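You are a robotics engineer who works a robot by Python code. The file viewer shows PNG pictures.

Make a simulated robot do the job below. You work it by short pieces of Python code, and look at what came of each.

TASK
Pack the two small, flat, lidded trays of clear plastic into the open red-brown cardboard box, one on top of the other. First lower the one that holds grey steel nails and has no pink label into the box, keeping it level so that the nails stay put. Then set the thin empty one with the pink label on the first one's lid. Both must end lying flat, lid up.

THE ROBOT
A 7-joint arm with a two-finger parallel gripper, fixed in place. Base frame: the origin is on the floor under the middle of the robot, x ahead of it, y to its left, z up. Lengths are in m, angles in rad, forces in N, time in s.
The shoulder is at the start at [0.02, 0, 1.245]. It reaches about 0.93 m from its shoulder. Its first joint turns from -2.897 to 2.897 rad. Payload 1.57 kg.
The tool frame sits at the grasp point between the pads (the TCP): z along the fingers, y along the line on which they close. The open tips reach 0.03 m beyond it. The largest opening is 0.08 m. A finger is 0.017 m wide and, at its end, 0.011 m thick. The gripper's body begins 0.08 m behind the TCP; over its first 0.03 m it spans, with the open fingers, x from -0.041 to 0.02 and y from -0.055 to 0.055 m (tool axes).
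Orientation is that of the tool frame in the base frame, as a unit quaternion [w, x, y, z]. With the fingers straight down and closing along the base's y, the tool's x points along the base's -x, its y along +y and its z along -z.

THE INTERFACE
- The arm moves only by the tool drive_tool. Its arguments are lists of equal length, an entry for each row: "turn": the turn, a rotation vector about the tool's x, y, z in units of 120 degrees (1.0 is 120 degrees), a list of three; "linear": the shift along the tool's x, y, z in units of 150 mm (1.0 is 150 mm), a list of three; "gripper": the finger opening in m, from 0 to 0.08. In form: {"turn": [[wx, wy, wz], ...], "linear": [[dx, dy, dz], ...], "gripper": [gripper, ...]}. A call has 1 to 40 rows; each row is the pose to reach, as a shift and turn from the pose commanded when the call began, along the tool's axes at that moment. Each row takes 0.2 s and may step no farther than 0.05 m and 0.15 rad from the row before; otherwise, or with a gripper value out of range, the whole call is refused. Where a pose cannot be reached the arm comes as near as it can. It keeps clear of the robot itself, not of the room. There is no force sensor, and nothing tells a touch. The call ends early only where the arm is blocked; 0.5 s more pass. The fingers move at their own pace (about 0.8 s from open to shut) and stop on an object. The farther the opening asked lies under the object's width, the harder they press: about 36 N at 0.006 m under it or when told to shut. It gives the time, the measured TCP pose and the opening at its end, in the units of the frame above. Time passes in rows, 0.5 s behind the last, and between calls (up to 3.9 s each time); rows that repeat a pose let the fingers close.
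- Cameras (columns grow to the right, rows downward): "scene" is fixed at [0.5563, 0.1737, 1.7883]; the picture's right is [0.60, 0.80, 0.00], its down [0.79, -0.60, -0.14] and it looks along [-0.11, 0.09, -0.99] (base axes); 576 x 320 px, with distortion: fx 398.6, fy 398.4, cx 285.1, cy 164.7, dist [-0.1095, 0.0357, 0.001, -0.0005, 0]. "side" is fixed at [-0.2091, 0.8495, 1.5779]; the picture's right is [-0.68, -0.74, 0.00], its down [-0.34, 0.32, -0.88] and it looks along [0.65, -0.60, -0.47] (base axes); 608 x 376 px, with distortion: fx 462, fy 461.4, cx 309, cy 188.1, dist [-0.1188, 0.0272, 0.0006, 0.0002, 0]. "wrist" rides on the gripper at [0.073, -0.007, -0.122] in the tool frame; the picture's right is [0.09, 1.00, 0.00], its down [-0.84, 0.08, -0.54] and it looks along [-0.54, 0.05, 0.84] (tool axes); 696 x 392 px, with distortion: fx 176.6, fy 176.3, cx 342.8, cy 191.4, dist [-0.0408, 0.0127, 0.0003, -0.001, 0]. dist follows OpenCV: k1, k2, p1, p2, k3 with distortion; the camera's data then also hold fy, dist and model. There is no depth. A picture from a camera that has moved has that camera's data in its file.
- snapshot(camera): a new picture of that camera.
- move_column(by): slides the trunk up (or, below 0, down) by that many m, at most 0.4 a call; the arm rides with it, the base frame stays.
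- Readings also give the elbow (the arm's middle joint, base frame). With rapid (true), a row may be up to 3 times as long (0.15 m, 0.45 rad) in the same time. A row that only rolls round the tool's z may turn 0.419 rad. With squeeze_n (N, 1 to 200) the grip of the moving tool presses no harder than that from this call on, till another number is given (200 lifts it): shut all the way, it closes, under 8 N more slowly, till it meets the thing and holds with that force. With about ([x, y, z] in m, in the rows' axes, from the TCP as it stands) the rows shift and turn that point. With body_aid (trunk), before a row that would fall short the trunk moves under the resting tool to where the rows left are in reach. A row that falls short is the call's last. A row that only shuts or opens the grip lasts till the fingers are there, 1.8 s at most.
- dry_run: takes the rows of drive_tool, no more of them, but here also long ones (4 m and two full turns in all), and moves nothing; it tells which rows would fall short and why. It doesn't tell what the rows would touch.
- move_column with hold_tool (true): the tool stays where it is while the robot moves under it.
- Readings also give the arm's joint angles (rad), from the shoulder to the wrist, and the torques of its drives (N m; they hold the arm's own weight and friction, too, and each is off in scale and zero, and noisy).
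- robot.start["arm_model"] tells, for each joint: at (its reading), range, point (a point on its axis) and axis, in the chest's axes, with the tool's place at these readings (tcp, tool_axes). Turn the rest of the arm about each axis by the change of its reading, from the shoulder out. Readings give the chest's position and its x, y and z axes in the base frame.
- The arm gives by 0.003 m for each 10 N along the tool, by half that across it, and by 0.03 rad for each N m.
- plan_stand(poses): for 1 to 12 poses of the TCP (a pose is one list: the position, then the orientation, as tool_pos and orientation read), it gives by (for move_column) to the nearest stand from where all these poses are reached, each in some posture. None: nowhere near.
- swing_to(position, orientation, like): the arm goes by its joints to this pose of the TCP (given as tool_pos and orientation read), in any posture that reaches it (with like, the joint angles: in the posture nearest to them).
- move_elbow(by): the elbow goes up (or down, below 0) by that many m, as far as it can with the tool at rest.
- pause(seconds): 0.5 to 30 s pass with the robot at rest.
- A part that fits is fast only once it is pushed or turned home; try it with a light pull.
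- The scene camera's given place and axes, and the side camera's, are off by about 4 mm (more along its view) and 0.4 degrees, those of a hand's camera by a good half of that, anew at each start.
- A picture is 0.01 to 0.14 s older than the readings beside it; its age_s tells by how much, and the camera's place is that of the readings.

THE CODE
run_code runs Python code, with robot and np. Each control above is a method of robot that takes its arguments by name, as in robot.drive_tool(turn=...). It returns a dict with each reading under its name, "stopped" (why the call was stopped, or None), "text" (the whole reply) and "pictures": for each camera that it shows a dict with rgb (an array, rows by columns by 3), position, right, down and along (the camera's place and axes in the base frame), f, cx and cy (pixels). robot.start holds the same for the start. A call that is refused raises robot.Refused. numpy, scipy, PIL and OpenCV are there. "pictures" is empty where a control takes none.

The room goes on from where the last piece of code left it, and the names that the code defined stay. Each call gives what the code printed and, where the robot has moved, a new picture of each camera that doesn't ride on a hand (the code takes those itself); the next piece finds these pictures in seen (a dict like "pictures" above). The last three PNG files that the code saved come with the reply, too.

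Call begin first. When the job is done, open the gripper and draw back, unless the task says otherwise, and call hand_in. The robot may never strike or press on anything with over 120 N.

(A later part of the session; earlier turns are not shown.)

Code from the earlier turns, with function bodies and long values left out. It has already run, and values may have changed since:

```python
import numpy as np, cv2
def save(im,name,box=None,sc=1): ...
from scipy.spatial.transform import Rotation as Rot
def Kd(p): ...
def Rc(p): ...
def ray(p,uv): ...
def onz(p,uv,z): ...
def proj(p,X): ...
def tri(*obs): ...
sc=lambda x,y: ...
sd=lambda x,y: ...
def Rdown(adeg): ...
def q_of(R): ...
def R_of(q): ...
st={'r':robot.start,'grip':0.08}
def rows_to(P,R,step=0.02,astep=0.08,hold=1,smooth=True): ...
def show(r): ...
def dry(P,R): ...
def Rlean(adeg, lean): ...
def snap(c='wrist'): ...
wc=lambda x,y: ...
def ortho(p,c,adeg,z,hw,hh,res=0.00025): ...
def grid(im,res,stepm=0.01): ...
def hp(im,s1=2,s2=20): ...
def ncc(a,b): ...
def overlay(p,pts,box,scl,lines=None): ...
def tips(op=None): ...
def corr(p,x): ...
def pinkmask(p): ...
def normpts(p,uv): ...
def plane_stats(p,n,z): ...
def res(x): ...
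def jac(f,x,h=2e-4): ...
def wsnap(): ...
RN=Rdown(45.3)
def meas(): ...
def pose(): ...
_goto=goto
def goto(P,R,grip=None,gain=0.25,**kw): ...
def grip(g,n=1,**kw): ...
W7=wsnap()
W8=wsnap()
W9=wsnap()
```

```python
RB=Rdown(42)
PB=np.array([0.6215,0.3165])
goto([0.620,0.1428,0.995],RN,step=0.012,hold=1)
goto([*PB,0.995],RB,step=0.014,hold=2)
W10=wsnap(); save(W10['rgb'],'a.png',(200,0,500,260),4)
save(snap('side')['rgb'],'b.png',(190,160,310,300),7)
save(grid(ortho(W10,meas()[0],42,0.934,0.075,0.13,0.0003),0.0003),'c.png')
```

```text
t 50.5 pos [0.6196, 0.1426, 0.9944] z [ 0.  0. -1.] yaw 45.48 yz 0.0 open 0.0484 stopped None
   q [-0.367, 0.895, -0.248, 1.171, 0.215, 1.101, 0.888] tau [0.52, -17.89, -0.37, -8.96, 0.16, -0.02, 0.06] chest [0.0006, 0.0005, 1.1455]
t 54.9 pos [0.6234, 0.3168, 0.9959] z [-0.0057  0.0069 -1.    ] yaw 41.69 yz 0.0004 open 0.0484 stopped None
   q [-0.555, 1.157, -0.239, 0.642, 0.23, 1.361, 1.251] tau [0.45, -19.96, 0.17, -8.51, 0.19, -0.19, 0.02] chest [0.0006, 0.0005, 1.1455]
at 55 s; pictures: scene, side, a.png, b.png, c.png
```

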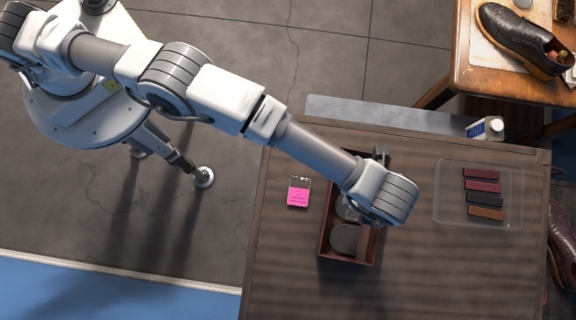

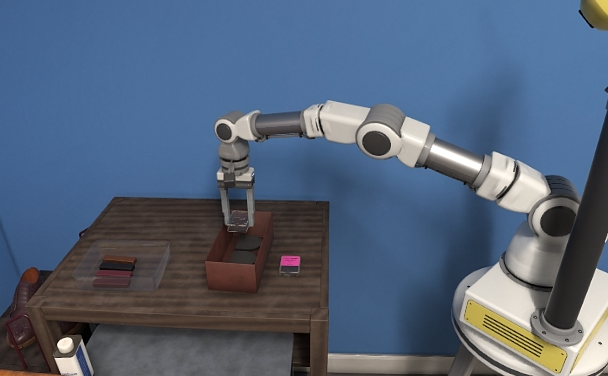

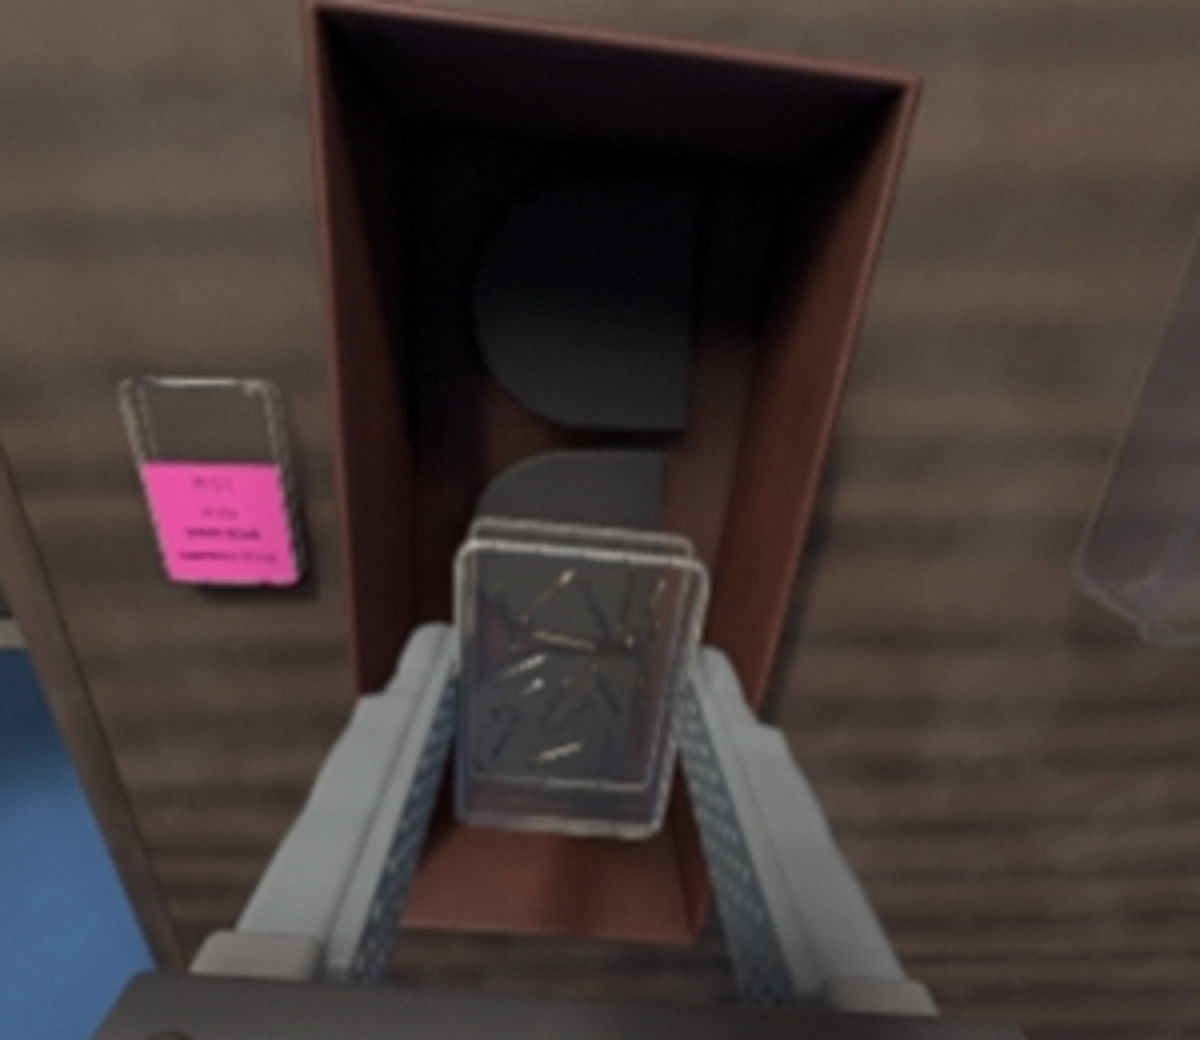

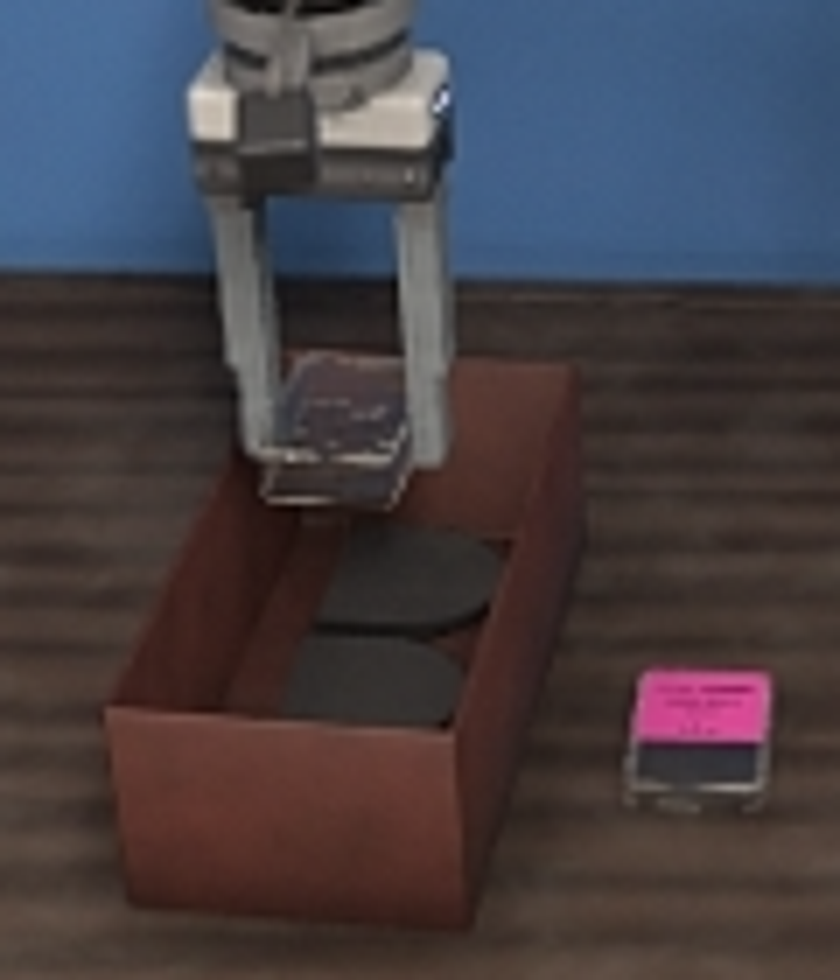

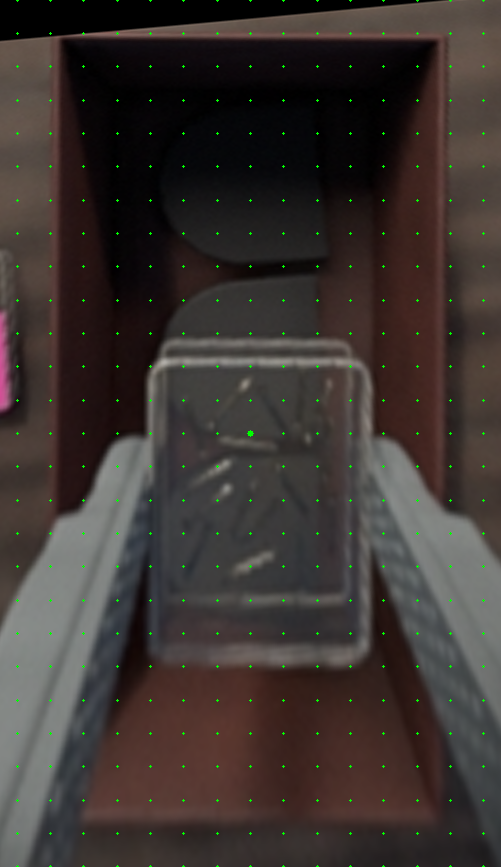

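```python
PB=np.array([0.622,0.3172])
goto([*PB,0.95],RB,step=0.010,hold=1)
goto([*PB,0.904],RB,step=0.008,hold=2)
W11=wsnap(); save(W11['rgb'],'a.png',(220,40,470,260),5)
save(snap('side')['rgb'],'b.png',(195,180,295,300),8)
save(grid(ortho(W11,meas()[0],42,0.859,0.07,0.08,0.0002),0.0002),'c.png')
```

```text
t 56.8 pos [0.6222, 0.317, 0.9507] z [ 0.  0. -1.] yaw 41.69 yz 0.0 open 0.0484 stopped None
   q [-0.564, 1.194, -0.236, 0.705, 0.229, 1.26, 1.246] tau [0.16, -20.09, -0.02, -8.62, 0.17, -0.12, 0.09] chest [0.0006, 0.0005, 1.1455]
t 59.1 pos [0.6217, 0.3167, 0.9048] z [ 0.0018 -0.0008 -1.    ] yaw 42.2 yz 0.0008 open 0.0484 stopped None
   q [-0.56, 1.26, -0.227, 0.705, 0.232, 1.194, 1.237] tau [0.34, -20.11, -0.12, -8.56, 0.19, -0.08, 0.05] chest [0.0006, 0.0005, 1.1455]
at 59 s; pictures: scene, side, a.png, b.png, c.png
```

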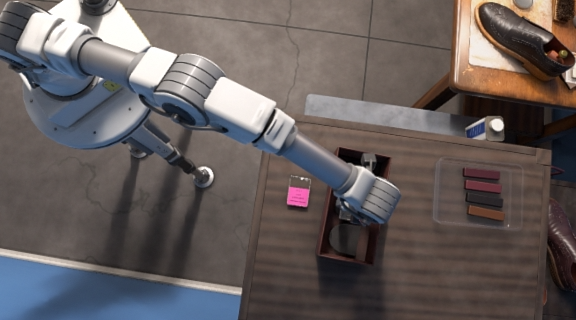

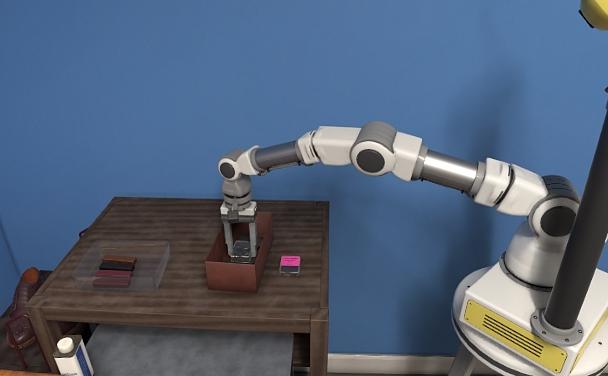

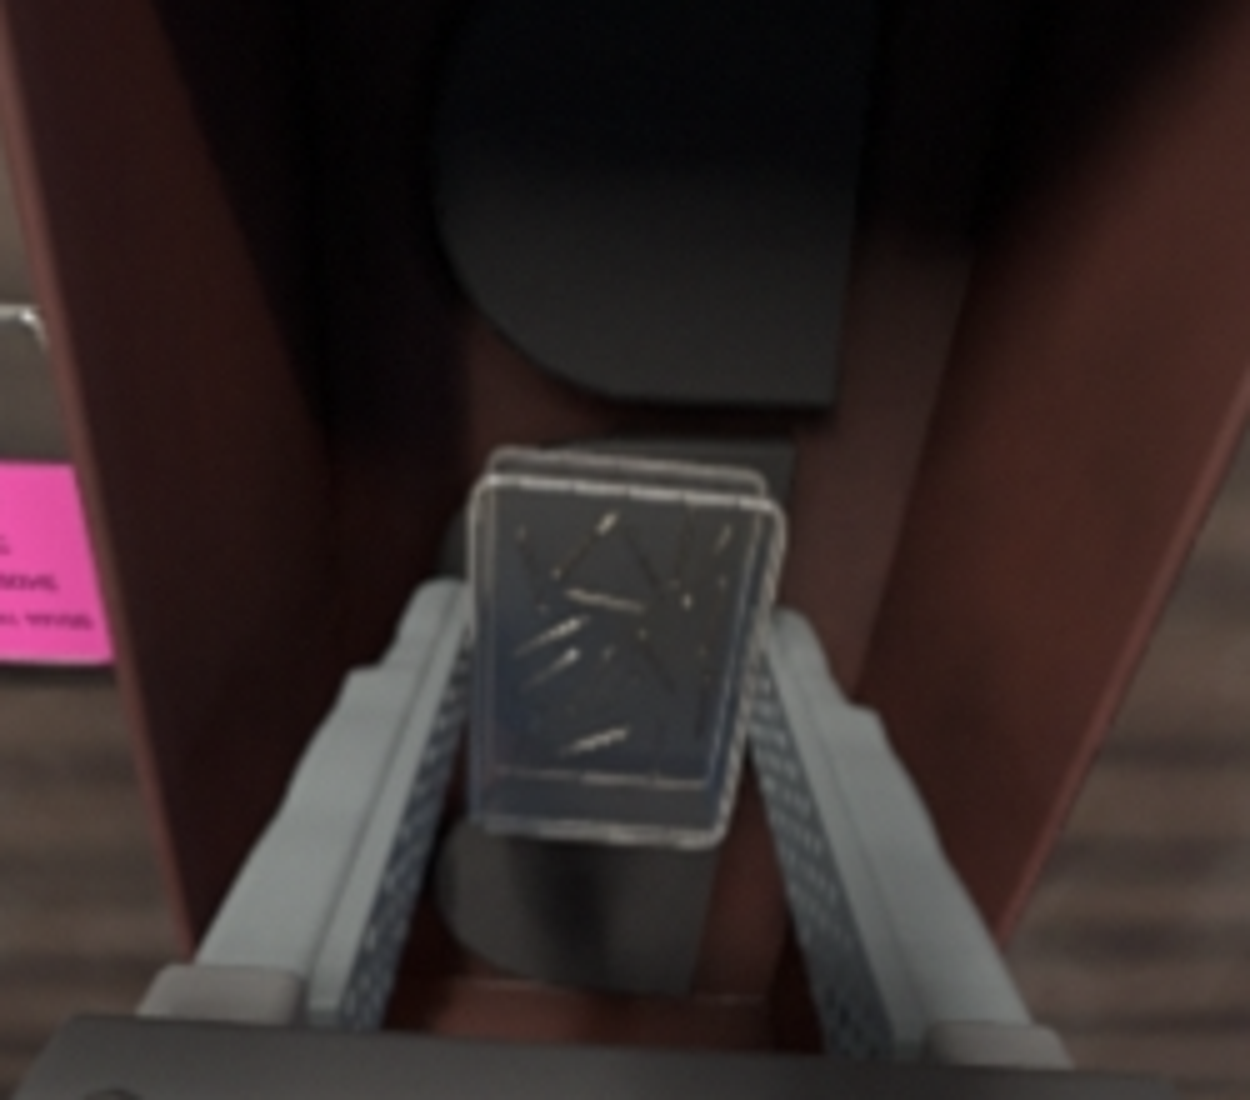

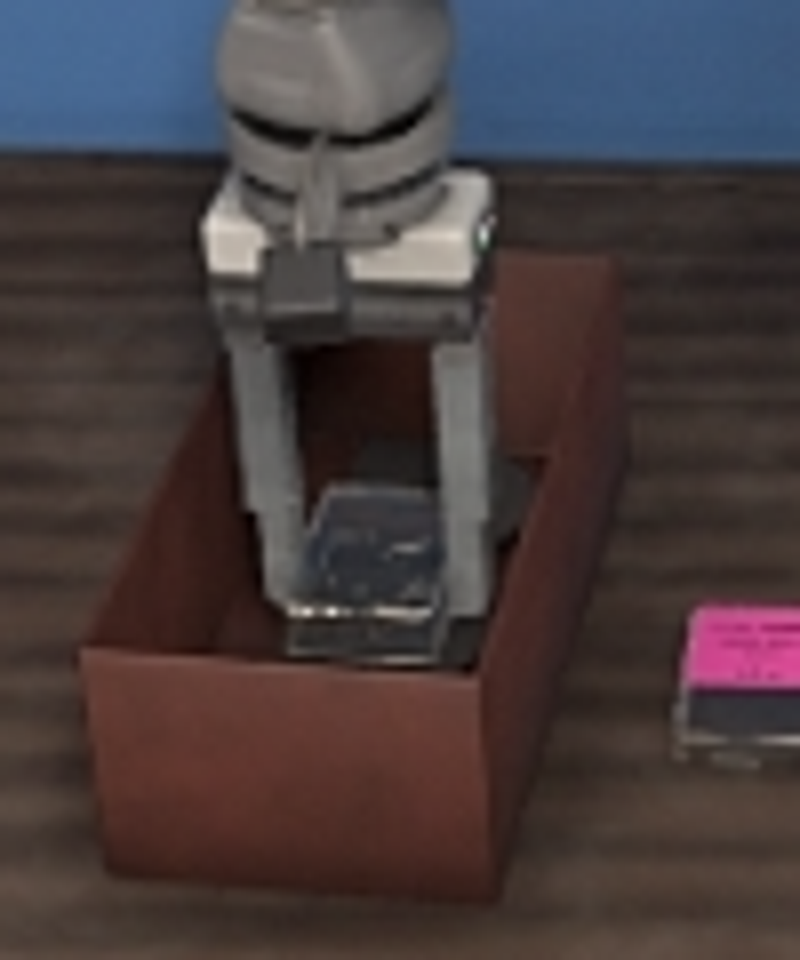

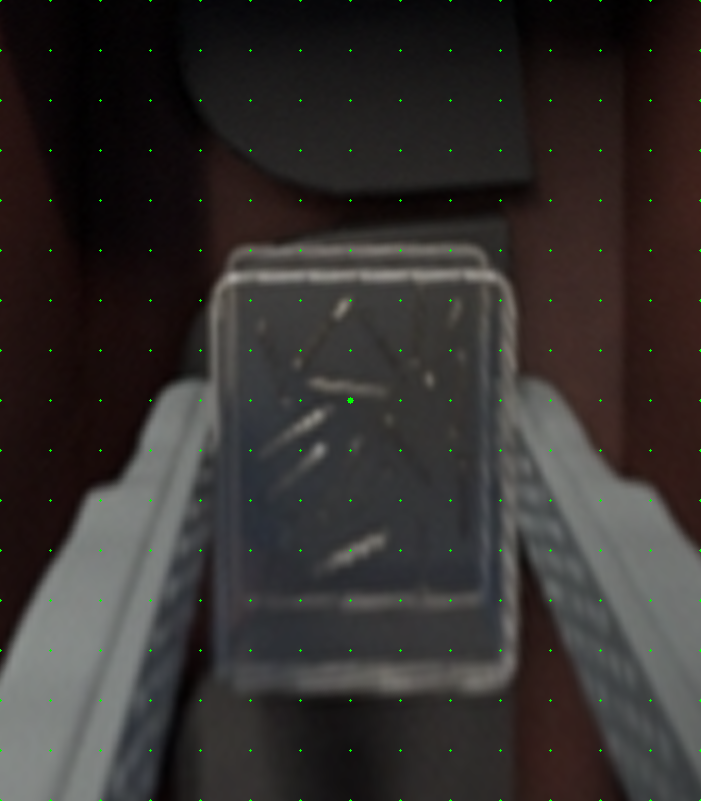

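```python
seq=[]
for z in (0.898,0.896,0.8945,0.893):
    r=goto([*PB,z],RB,step=0.003,hold=2,gain=0.0)
    seq.append(wsnap())
    if r['joint torques'][1]>-18.3: print('touch'); break
save(np.hstack([w['rgb'][100:240,290:400] for w in seq]),'a.png',None,3.5)
```

```text
t 60.4 pos [0.6224, 0.3172, 0.8976] z [ 0.0018 -0.0008 -1.    ] yaw 42.2 yz 0.0008 open 0.0484 stopped None
   q [-0.56, 1.271, -0.225, 0.702, 0.232, 1.187, 1.237] tau [0.37, -19.6, -0.02, -8.44, 0.19, -0.11, 0.04] chest [0.0006, 0.0005, 1.1455]
t 61.3 pos [0.6207, 0.3179, 0.8962] z [-0.0008 -0.0018 -1.    ] yaw 42.2 yz -0.0018 open 0.0484 stopped None
   q [-0.562, 1.271, -0.225, 0.707, 0.232, 1.182, 1.239] tau [0.34, -20.11, -0.08, -8.89, 0.17, -0.08, 0.05] chest [0.0006, 0.0005, 1.1455]
t 62.0 pos [0.6211, 0.3175, 0.8939] z [ 0.0018 -0.0008 -1.    ] yaw 42.2 yz 0.0008 open 0.0484 stopped None
   q [-0.56, 1.276, -0.225, 0.7, 0.232, 1.182, 1.237] tau [0.38, -20.3, -0.03, -8.26, 0.18, -0.16, 0.05] chest [0.0006, 0.0005, 1.1455]
t 62.7 pos [0.6218, 0.3175, 0.8938] z [ 0.0018 -0.0008 -1.    ] yaw 42.2 yz 0.0008 open 0.0484 stopped None
   q [-0.56, 1.279, -0.225, 0.7, 0.232, 1.18, 1.237] tau [0.4, -20.03, -0.02, -8.68, 0.2, -0.1, 0.05] chest [0.0006, 0.0005, 1.1455]
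at 63 s; pictures: scene, side, a.png
```

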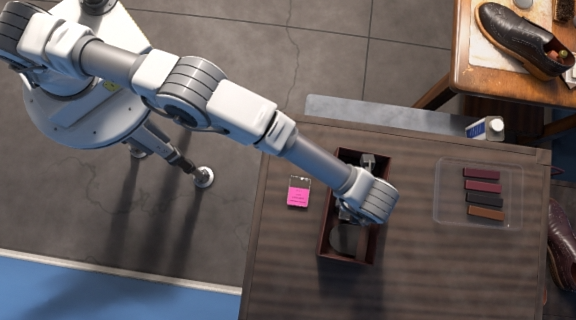

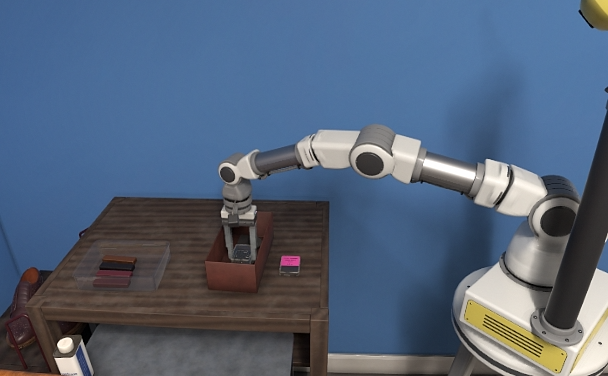

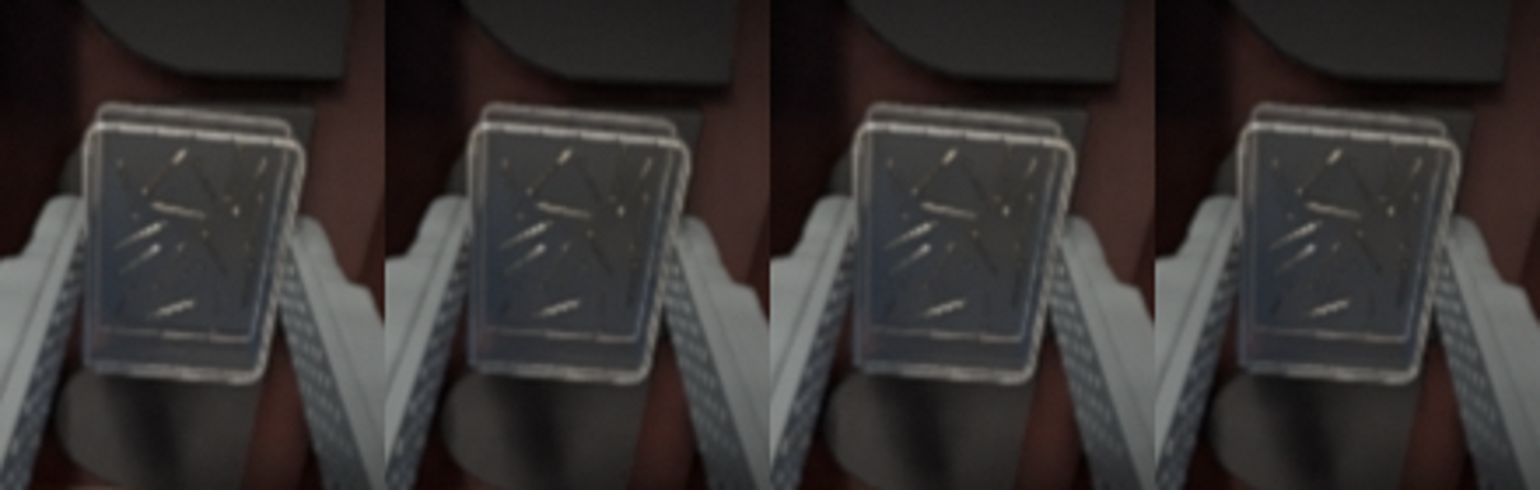

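```python
seq=[]
for z in (0.8918,0.8906,0.8894,0.8882):
    r=goto([*PB,z],RB,step=0.003,hold=2,gain=0.0)
    seq.append(wsnap())
    if r['joint torques'][1]>-18.8: print('touch'); break
save(np.hstack([w['rgb'][100:240,290:400] for w in seq]),'a.png',None,3.5)
```

```text
t 63.4 pos [0.6211, 0.3167, 0.8909] z [ 0.0018 -0.0008 -1.    ] yaw 42.2 yz 0.0008 open 0.0484 stopped None
   q [-0.56, 1.281, -0.225, 0.7, 0.232, 1.178, 1.237] tau [0.39, -18.85, 0.18, -7.62, 0.2, -0.19, 0.06] chest [0.0005, 0.0004, 1.1455]
t 64.1 pos [0.6211, 0.3167, 0.8907] z [ 0.0026  0.001  -1.    ] yaw 42.2 yz 0.0026 open 0.0484 stopped None
   q [-0.559, 1.281, -0.225, 0.7, 0.234, 1.178, 1.237] tau [0.44, -17.24, 0.15, -7.22, 0.19, -0.17, 0.06] chest [0.0004, 0.0004, 1.1455]
touch
at 64 s; pictures: scene, side, a.png
```

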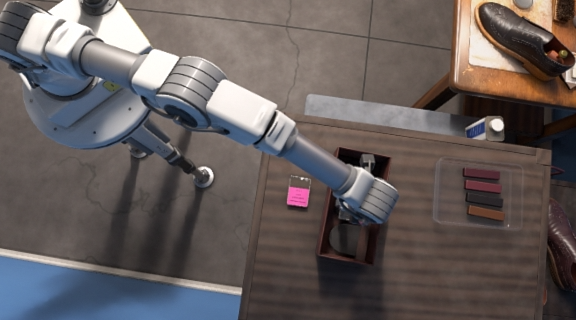

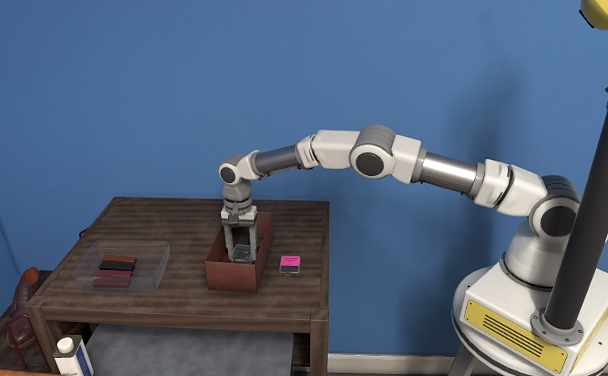

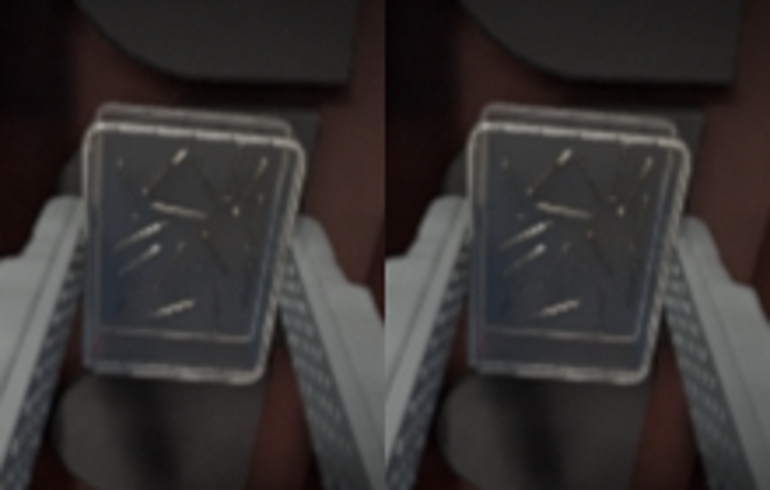

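```python
goto([*PB,0.8916],RB,step=0.003,hold=1,gain=0.0)
grip(0.060,n=4)
W12=wsnap(); save(W12['rgb'],'a.png',(220,40,470,260),5)
```

```text
t 64.6 pos [0.6212, 0.3168, 0.8908] z [ 0.0018 -0.0008 -1.    ] yaw 42.2 yz 0.0008 open 0.0484 stopped None
   q [-0.559, 1.281, -0.225, 0.698, 0.232, 1.178, 1.237] tau [0.46, -17.77, 0.04, -7.79, 0.17, -0.14, 0.05] chest [0.0004, 0.0004, 1.1454]
t 65.8 pos [0.6222, 0.3177, 0.8913] z [ 0.0018 -0.0008 -1.    ] yaw 42.2 yz 0.0008 open 0.0602 stopped None
   q [-0.559, 1.283, -0.225, 0.7, 0.232, 1.176, 1.237] tau [0.35, -19.81, 0.0, -8.24, 0.19, -0.13, 0.06] chest [0.0006, 0.0005, 1.1455]
at 66 s; pictures: scene, side, a.png
```

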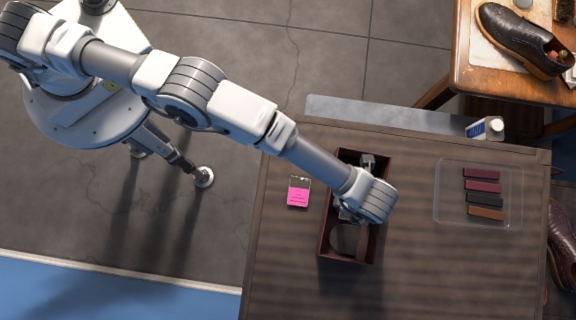

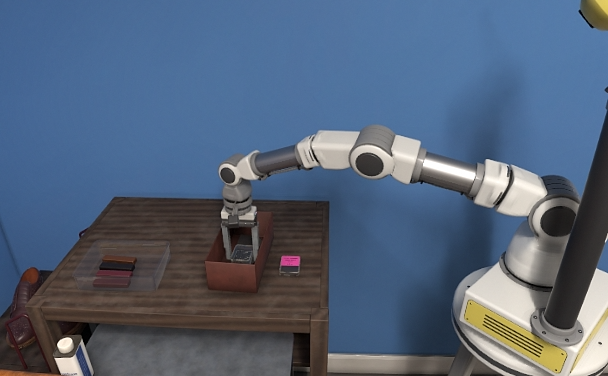

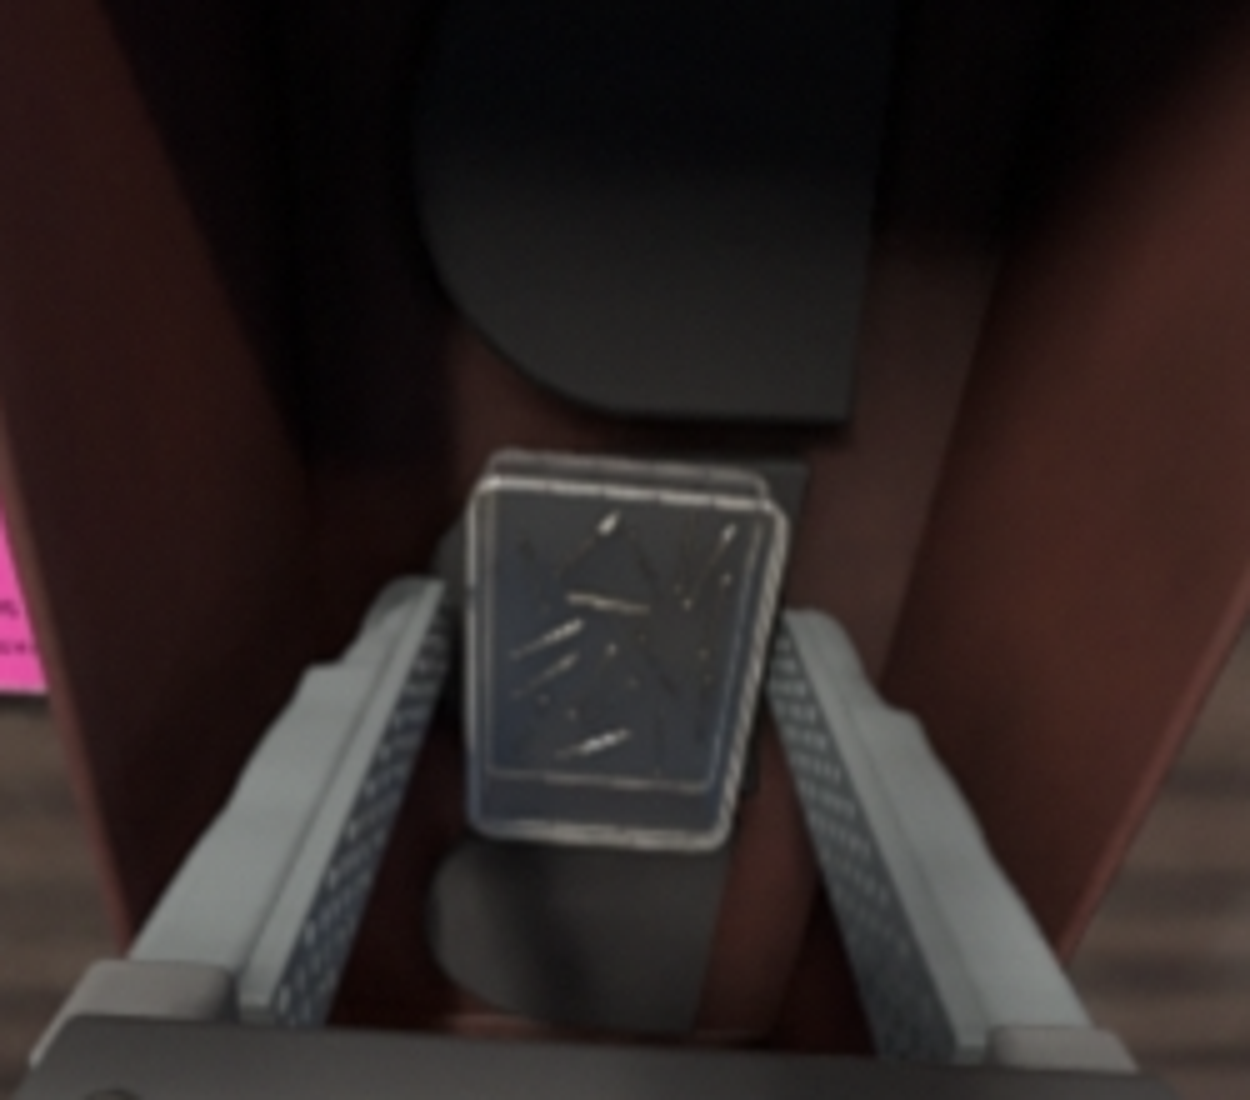

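```python
goto([*PB,0.925],RB,step=0.007,hold=1)
W13=wsnap()
goto([*PB,0.99],RB,step=0.015,hold=1)
W14=wsnap()
save(np.hstack([grid(ortho(w,PB,42,0.8785,0.05,0.06,0.0002),0.0002) for w in (W12,W13,W14)]),'c.png')
goto([0.5215,0.2415,0.99],RN,grip=0.064,step=0.025,hold=1)
goto([0.5215,0.2415,0.905],RN,step=0.015,hold=2)
W15=wsnap(); save(W15['rgb'],'a.png',(220,60,470,260),5)
save(grid(ortho(W15,(0.5215,0.2415),45.3,0.8603,0.05,0.05,0.0002),0.0002),'b.png')
```

```text
t 67.7 pos [0.6214, 0.318, 0.9237] z [ 0.0018 -0.0008 -1.    ] yaw 42.2 yz 0.0008 open 0.0602 stopped None
   q [-0.562, 1.227, -0.227, 0.712, 0.227, 1.218, 1.237] tau [0.52, -19.14, -0.01, -9.07, 0.19, -0.03, 0.06] chest [0.0006, 0.0005, 1.1455]
t 69.4 pos [0.6223, 0.3173, 0.9915] z [ 0.0026  0.001  -1.    ] yaw 42.2 yz 0.0026 open 0.0602 stopped None
   q [-0.559, 1.152, -0.232, 0.667, 0.216, 1.337, 1.246] tau [0.07, -19.27, 0.09, -9.24, 0.19, -0.01, 0.08] chest [0.0006, 0.0005, 1.1455]
t 71.6 pos [0.5206, 0.2414, 0.9899] z [-0.0063  0.0004 -1.    ] yaw 45.08 yz -0.0041 open 0.0646 stopped None
   q [-0.628, 0.744, -0.274, 1.485, 0.23, 0.949, 1.07] tau [0.17, -15.81, -0.57, -7.69, 0.15, -0.01, 0.08] chest [0.0006, 0.0005, 1.1454]
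t 73.9 pos [0.5232, 0.2402, 0.9068] z [-0.0063  0.0004 -1.    ] yaw 45.08 yz -0.0041 open 0.0646 stopped None
   q [-0.602, 0.885, -0.239, 1.499, 0.264, 0.796, 1.047] tau [0.28, -16.55, -0.39, -6.86, 0.17, -0.14, 0.04] chest [0.0006, 0.0005, 1.1454]
at 74 s; pictures: scene, side, c.png, a.png, b.png
```

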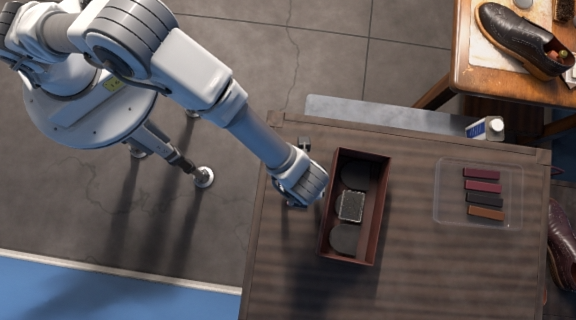

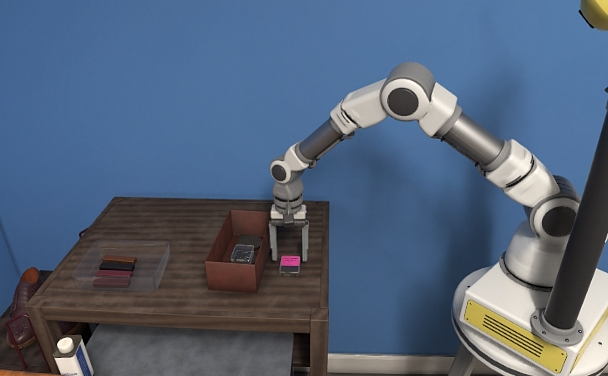

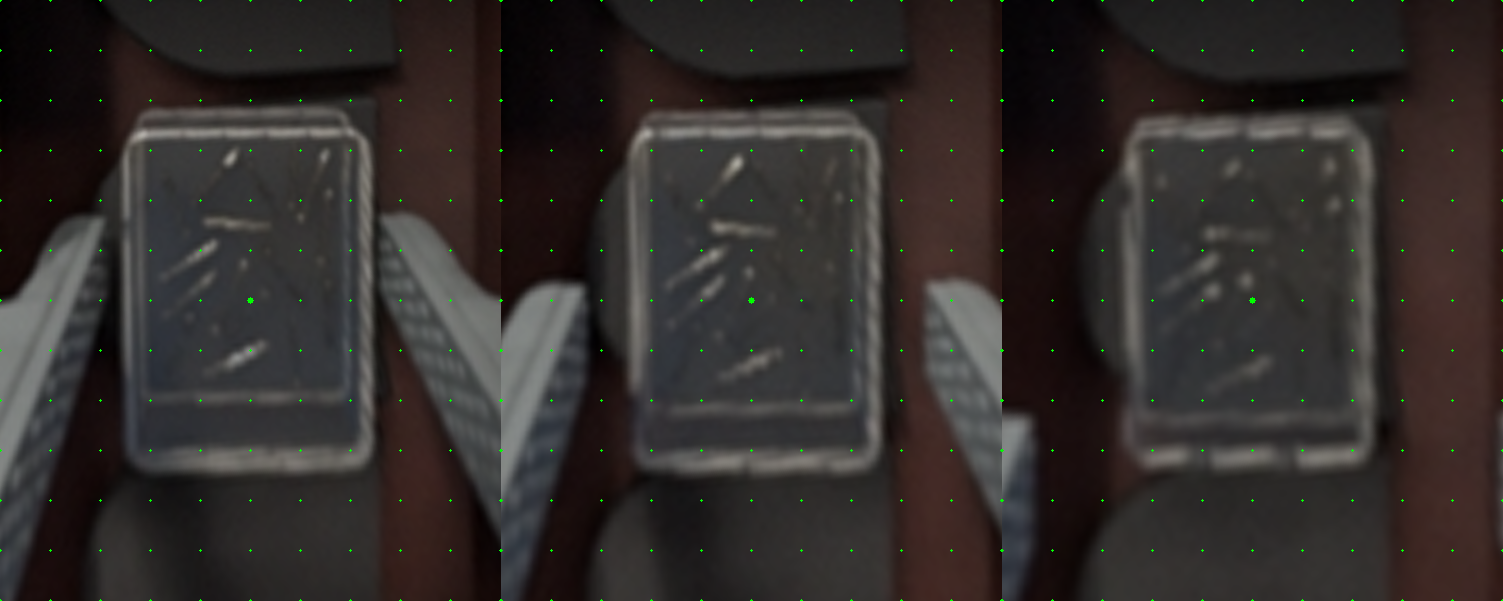

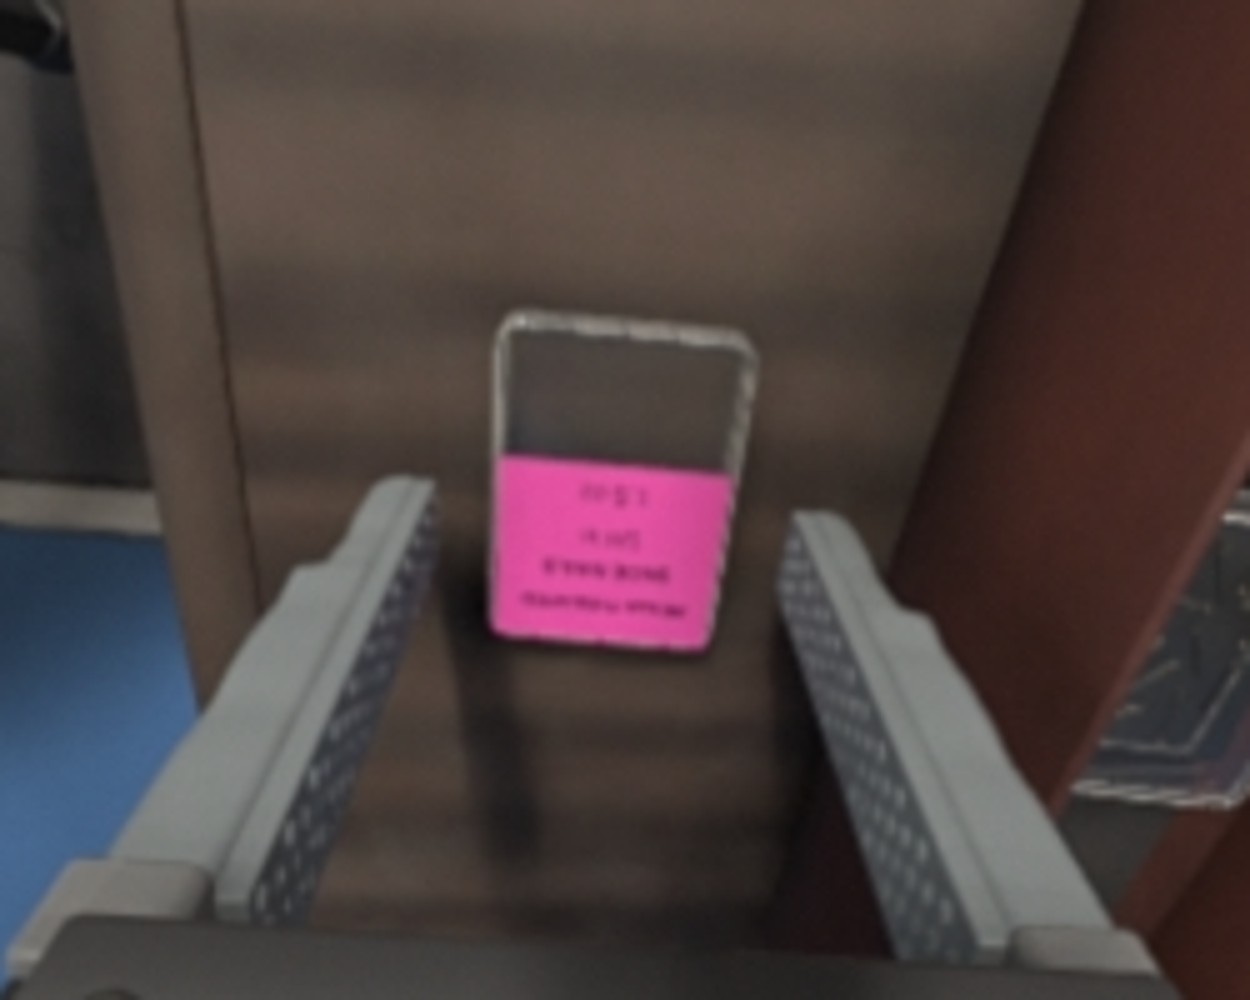

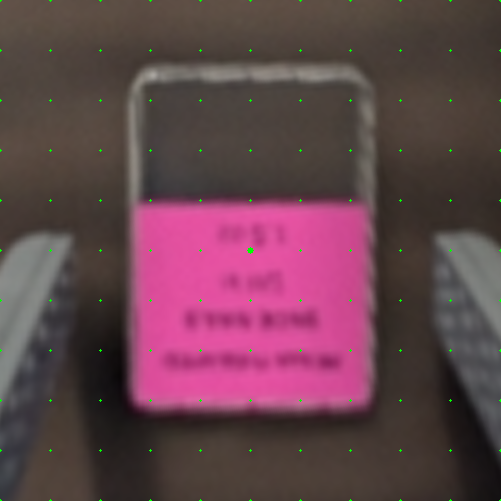

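```python
PP=np.array([0.5207,0.2428])
goto([*PP,0.884],RN,step=0.006,hold=2)
goto([*PP,0.880],RN,step=0.003,hold=2)
W16=wsnap(); save(W16['rgb'],'a.png',(220,60,470,260),5)
save(snap('side')['rgb'],'b.png',(255,230,325,290),14)
save(grid(ortho(W16,meas()[0],45.3,0.8603,0.05,0.05,0.0002),0.0002),'c.png')
```

```text
t 75.7 pos [0.5202, 0.2429, 0.8832] z [ 0.0011 -0.0026 -1.    ] yaw 45.08 yz -0.0011 open 0.0646 stopped None
   q [-0.611, 0.923, -0.234, 1.504, 0.269, 0.747, 1.051] tau [0.33, -16.64, -0.79, -6.33, 0.1, -0.19, 0.09] chest [0.0005, 0.0006, 1.1454]
t 76.6 pos [0.5188, 0.243, 0.8796] z [ 0.0011 -0.0026 -1.    ] yaw 45.08 yz -0.0011 open 0.0645 stopped None
   q [-0.607, 0.927, -0.232, 1.508, 0.271, 0.74, 1.049] tau [0.5, -16.26, -0.34, -6.06, 0.17, -0.14, 0.05] chest [0.0006, 0.0005, 1.1454]
at 77 s; pictures: scene, side, a.png, b.png, c.png
```

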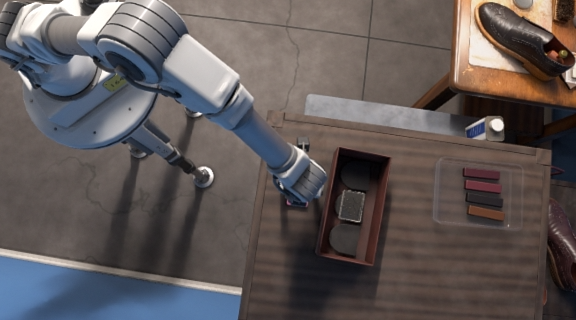

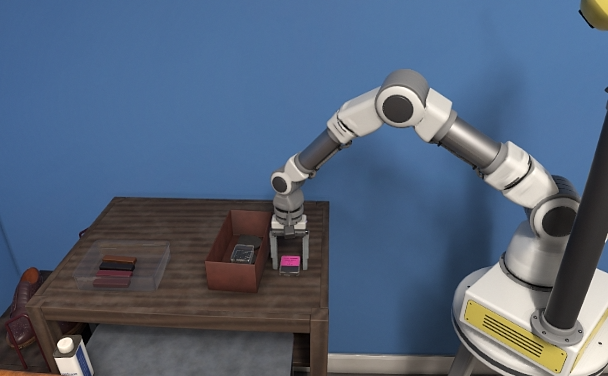

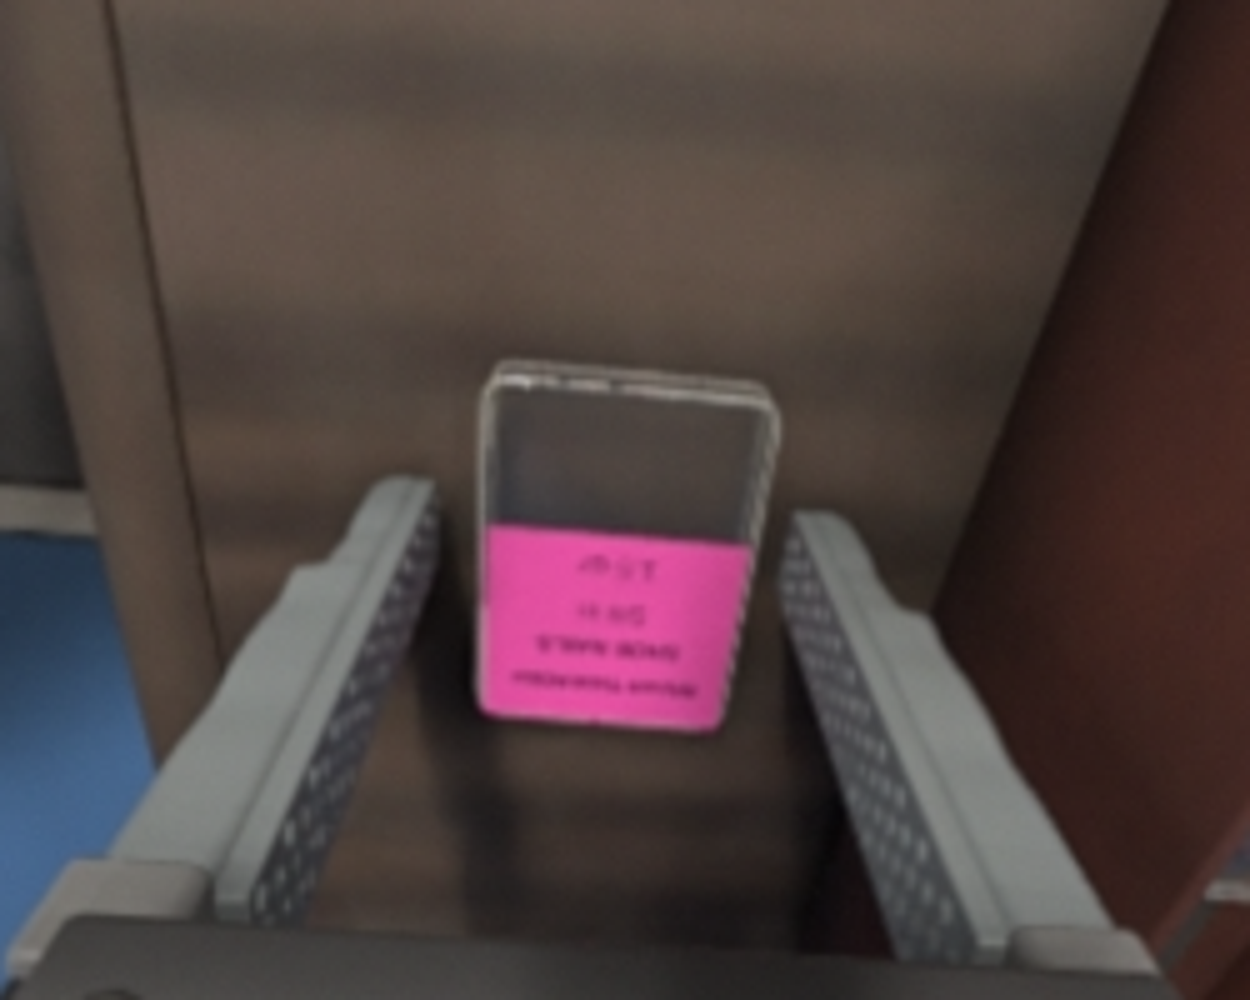

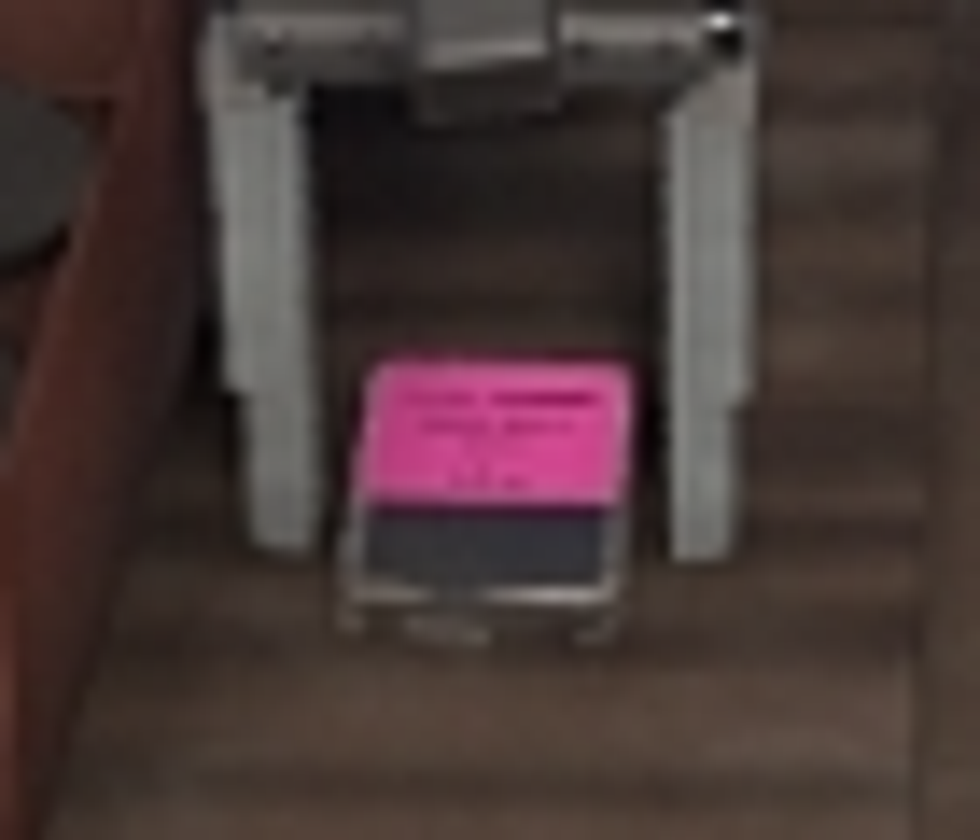

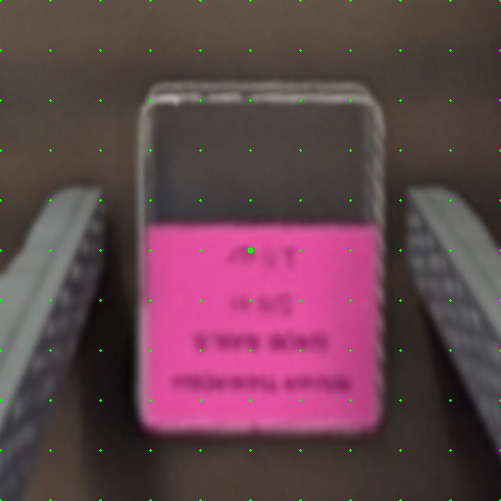

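```python
P0=st['cmd'][0]+np.array([0.0021,-0.0007,0.0003])
goto(P0,RN,step=0.003,hold=2,gain=0)
grip(0.0,n=8,squeeze_n=10)
PG2=meas(); W17=wsnap()
goto([P0[0],P0[1],0.905],RN,step=0.005,hold=1)
W18=wsnap(); save(np.hstack([W17['rgb'][100:240,280:410],W18['rgb'][100:240,280:410]]),'a.png',None,5)
save(snap('side')['rgb'],'b.png',(255,220,325,280),14)
```

```text
t 77.5 pos [0.5225, 0.2432, 0.8805] z [ 0.0003 -0.0045 -1.    ] yaw 45.59 yz -0.0029 open 0.0642 stopped None
   q [-0.604, 0.934, -0.23, 1.494, 0.267, 0.745, 1.042] tau [0.27, -16.09, -0.63, -6.76, 0.14, -0.12, 0.08] chest [0.0006, 0.0005, 1.1454]
t 80.5 pos [0.5222, 0.2428, 0.8805] z [ 0.0003 -0.0045 -1.    ] yaw 45.59 yz -0.0029 open 0.0485 stopped None
   q [-0.604, 0.932, -0.23, 1.497, 0.267, 0.744, 1.04] tau [0.35, -16.38, -0.47, -6.76, 0.17, -0.11, 0.06] chest [0.0006, 0.0005, 1.1454]
t 82.4 pos [0.5224, 0.2416, 0.905] z [ 0.0003 -0.0045 -1.    ] yaw 45.59 yz -0.0029 open 0.0485 stopped None
   q [-0.609, 0.885, -0.239, 1.504, 0.258, 0.784, 1.047] tau [0.33, -16.52, -0.46, -6.72, 0.16, -0.1, 0.05] chest [0.0006, 0.0005, 1.1454]
at 82 s; pictures: scene, side, a.png, b.png
```

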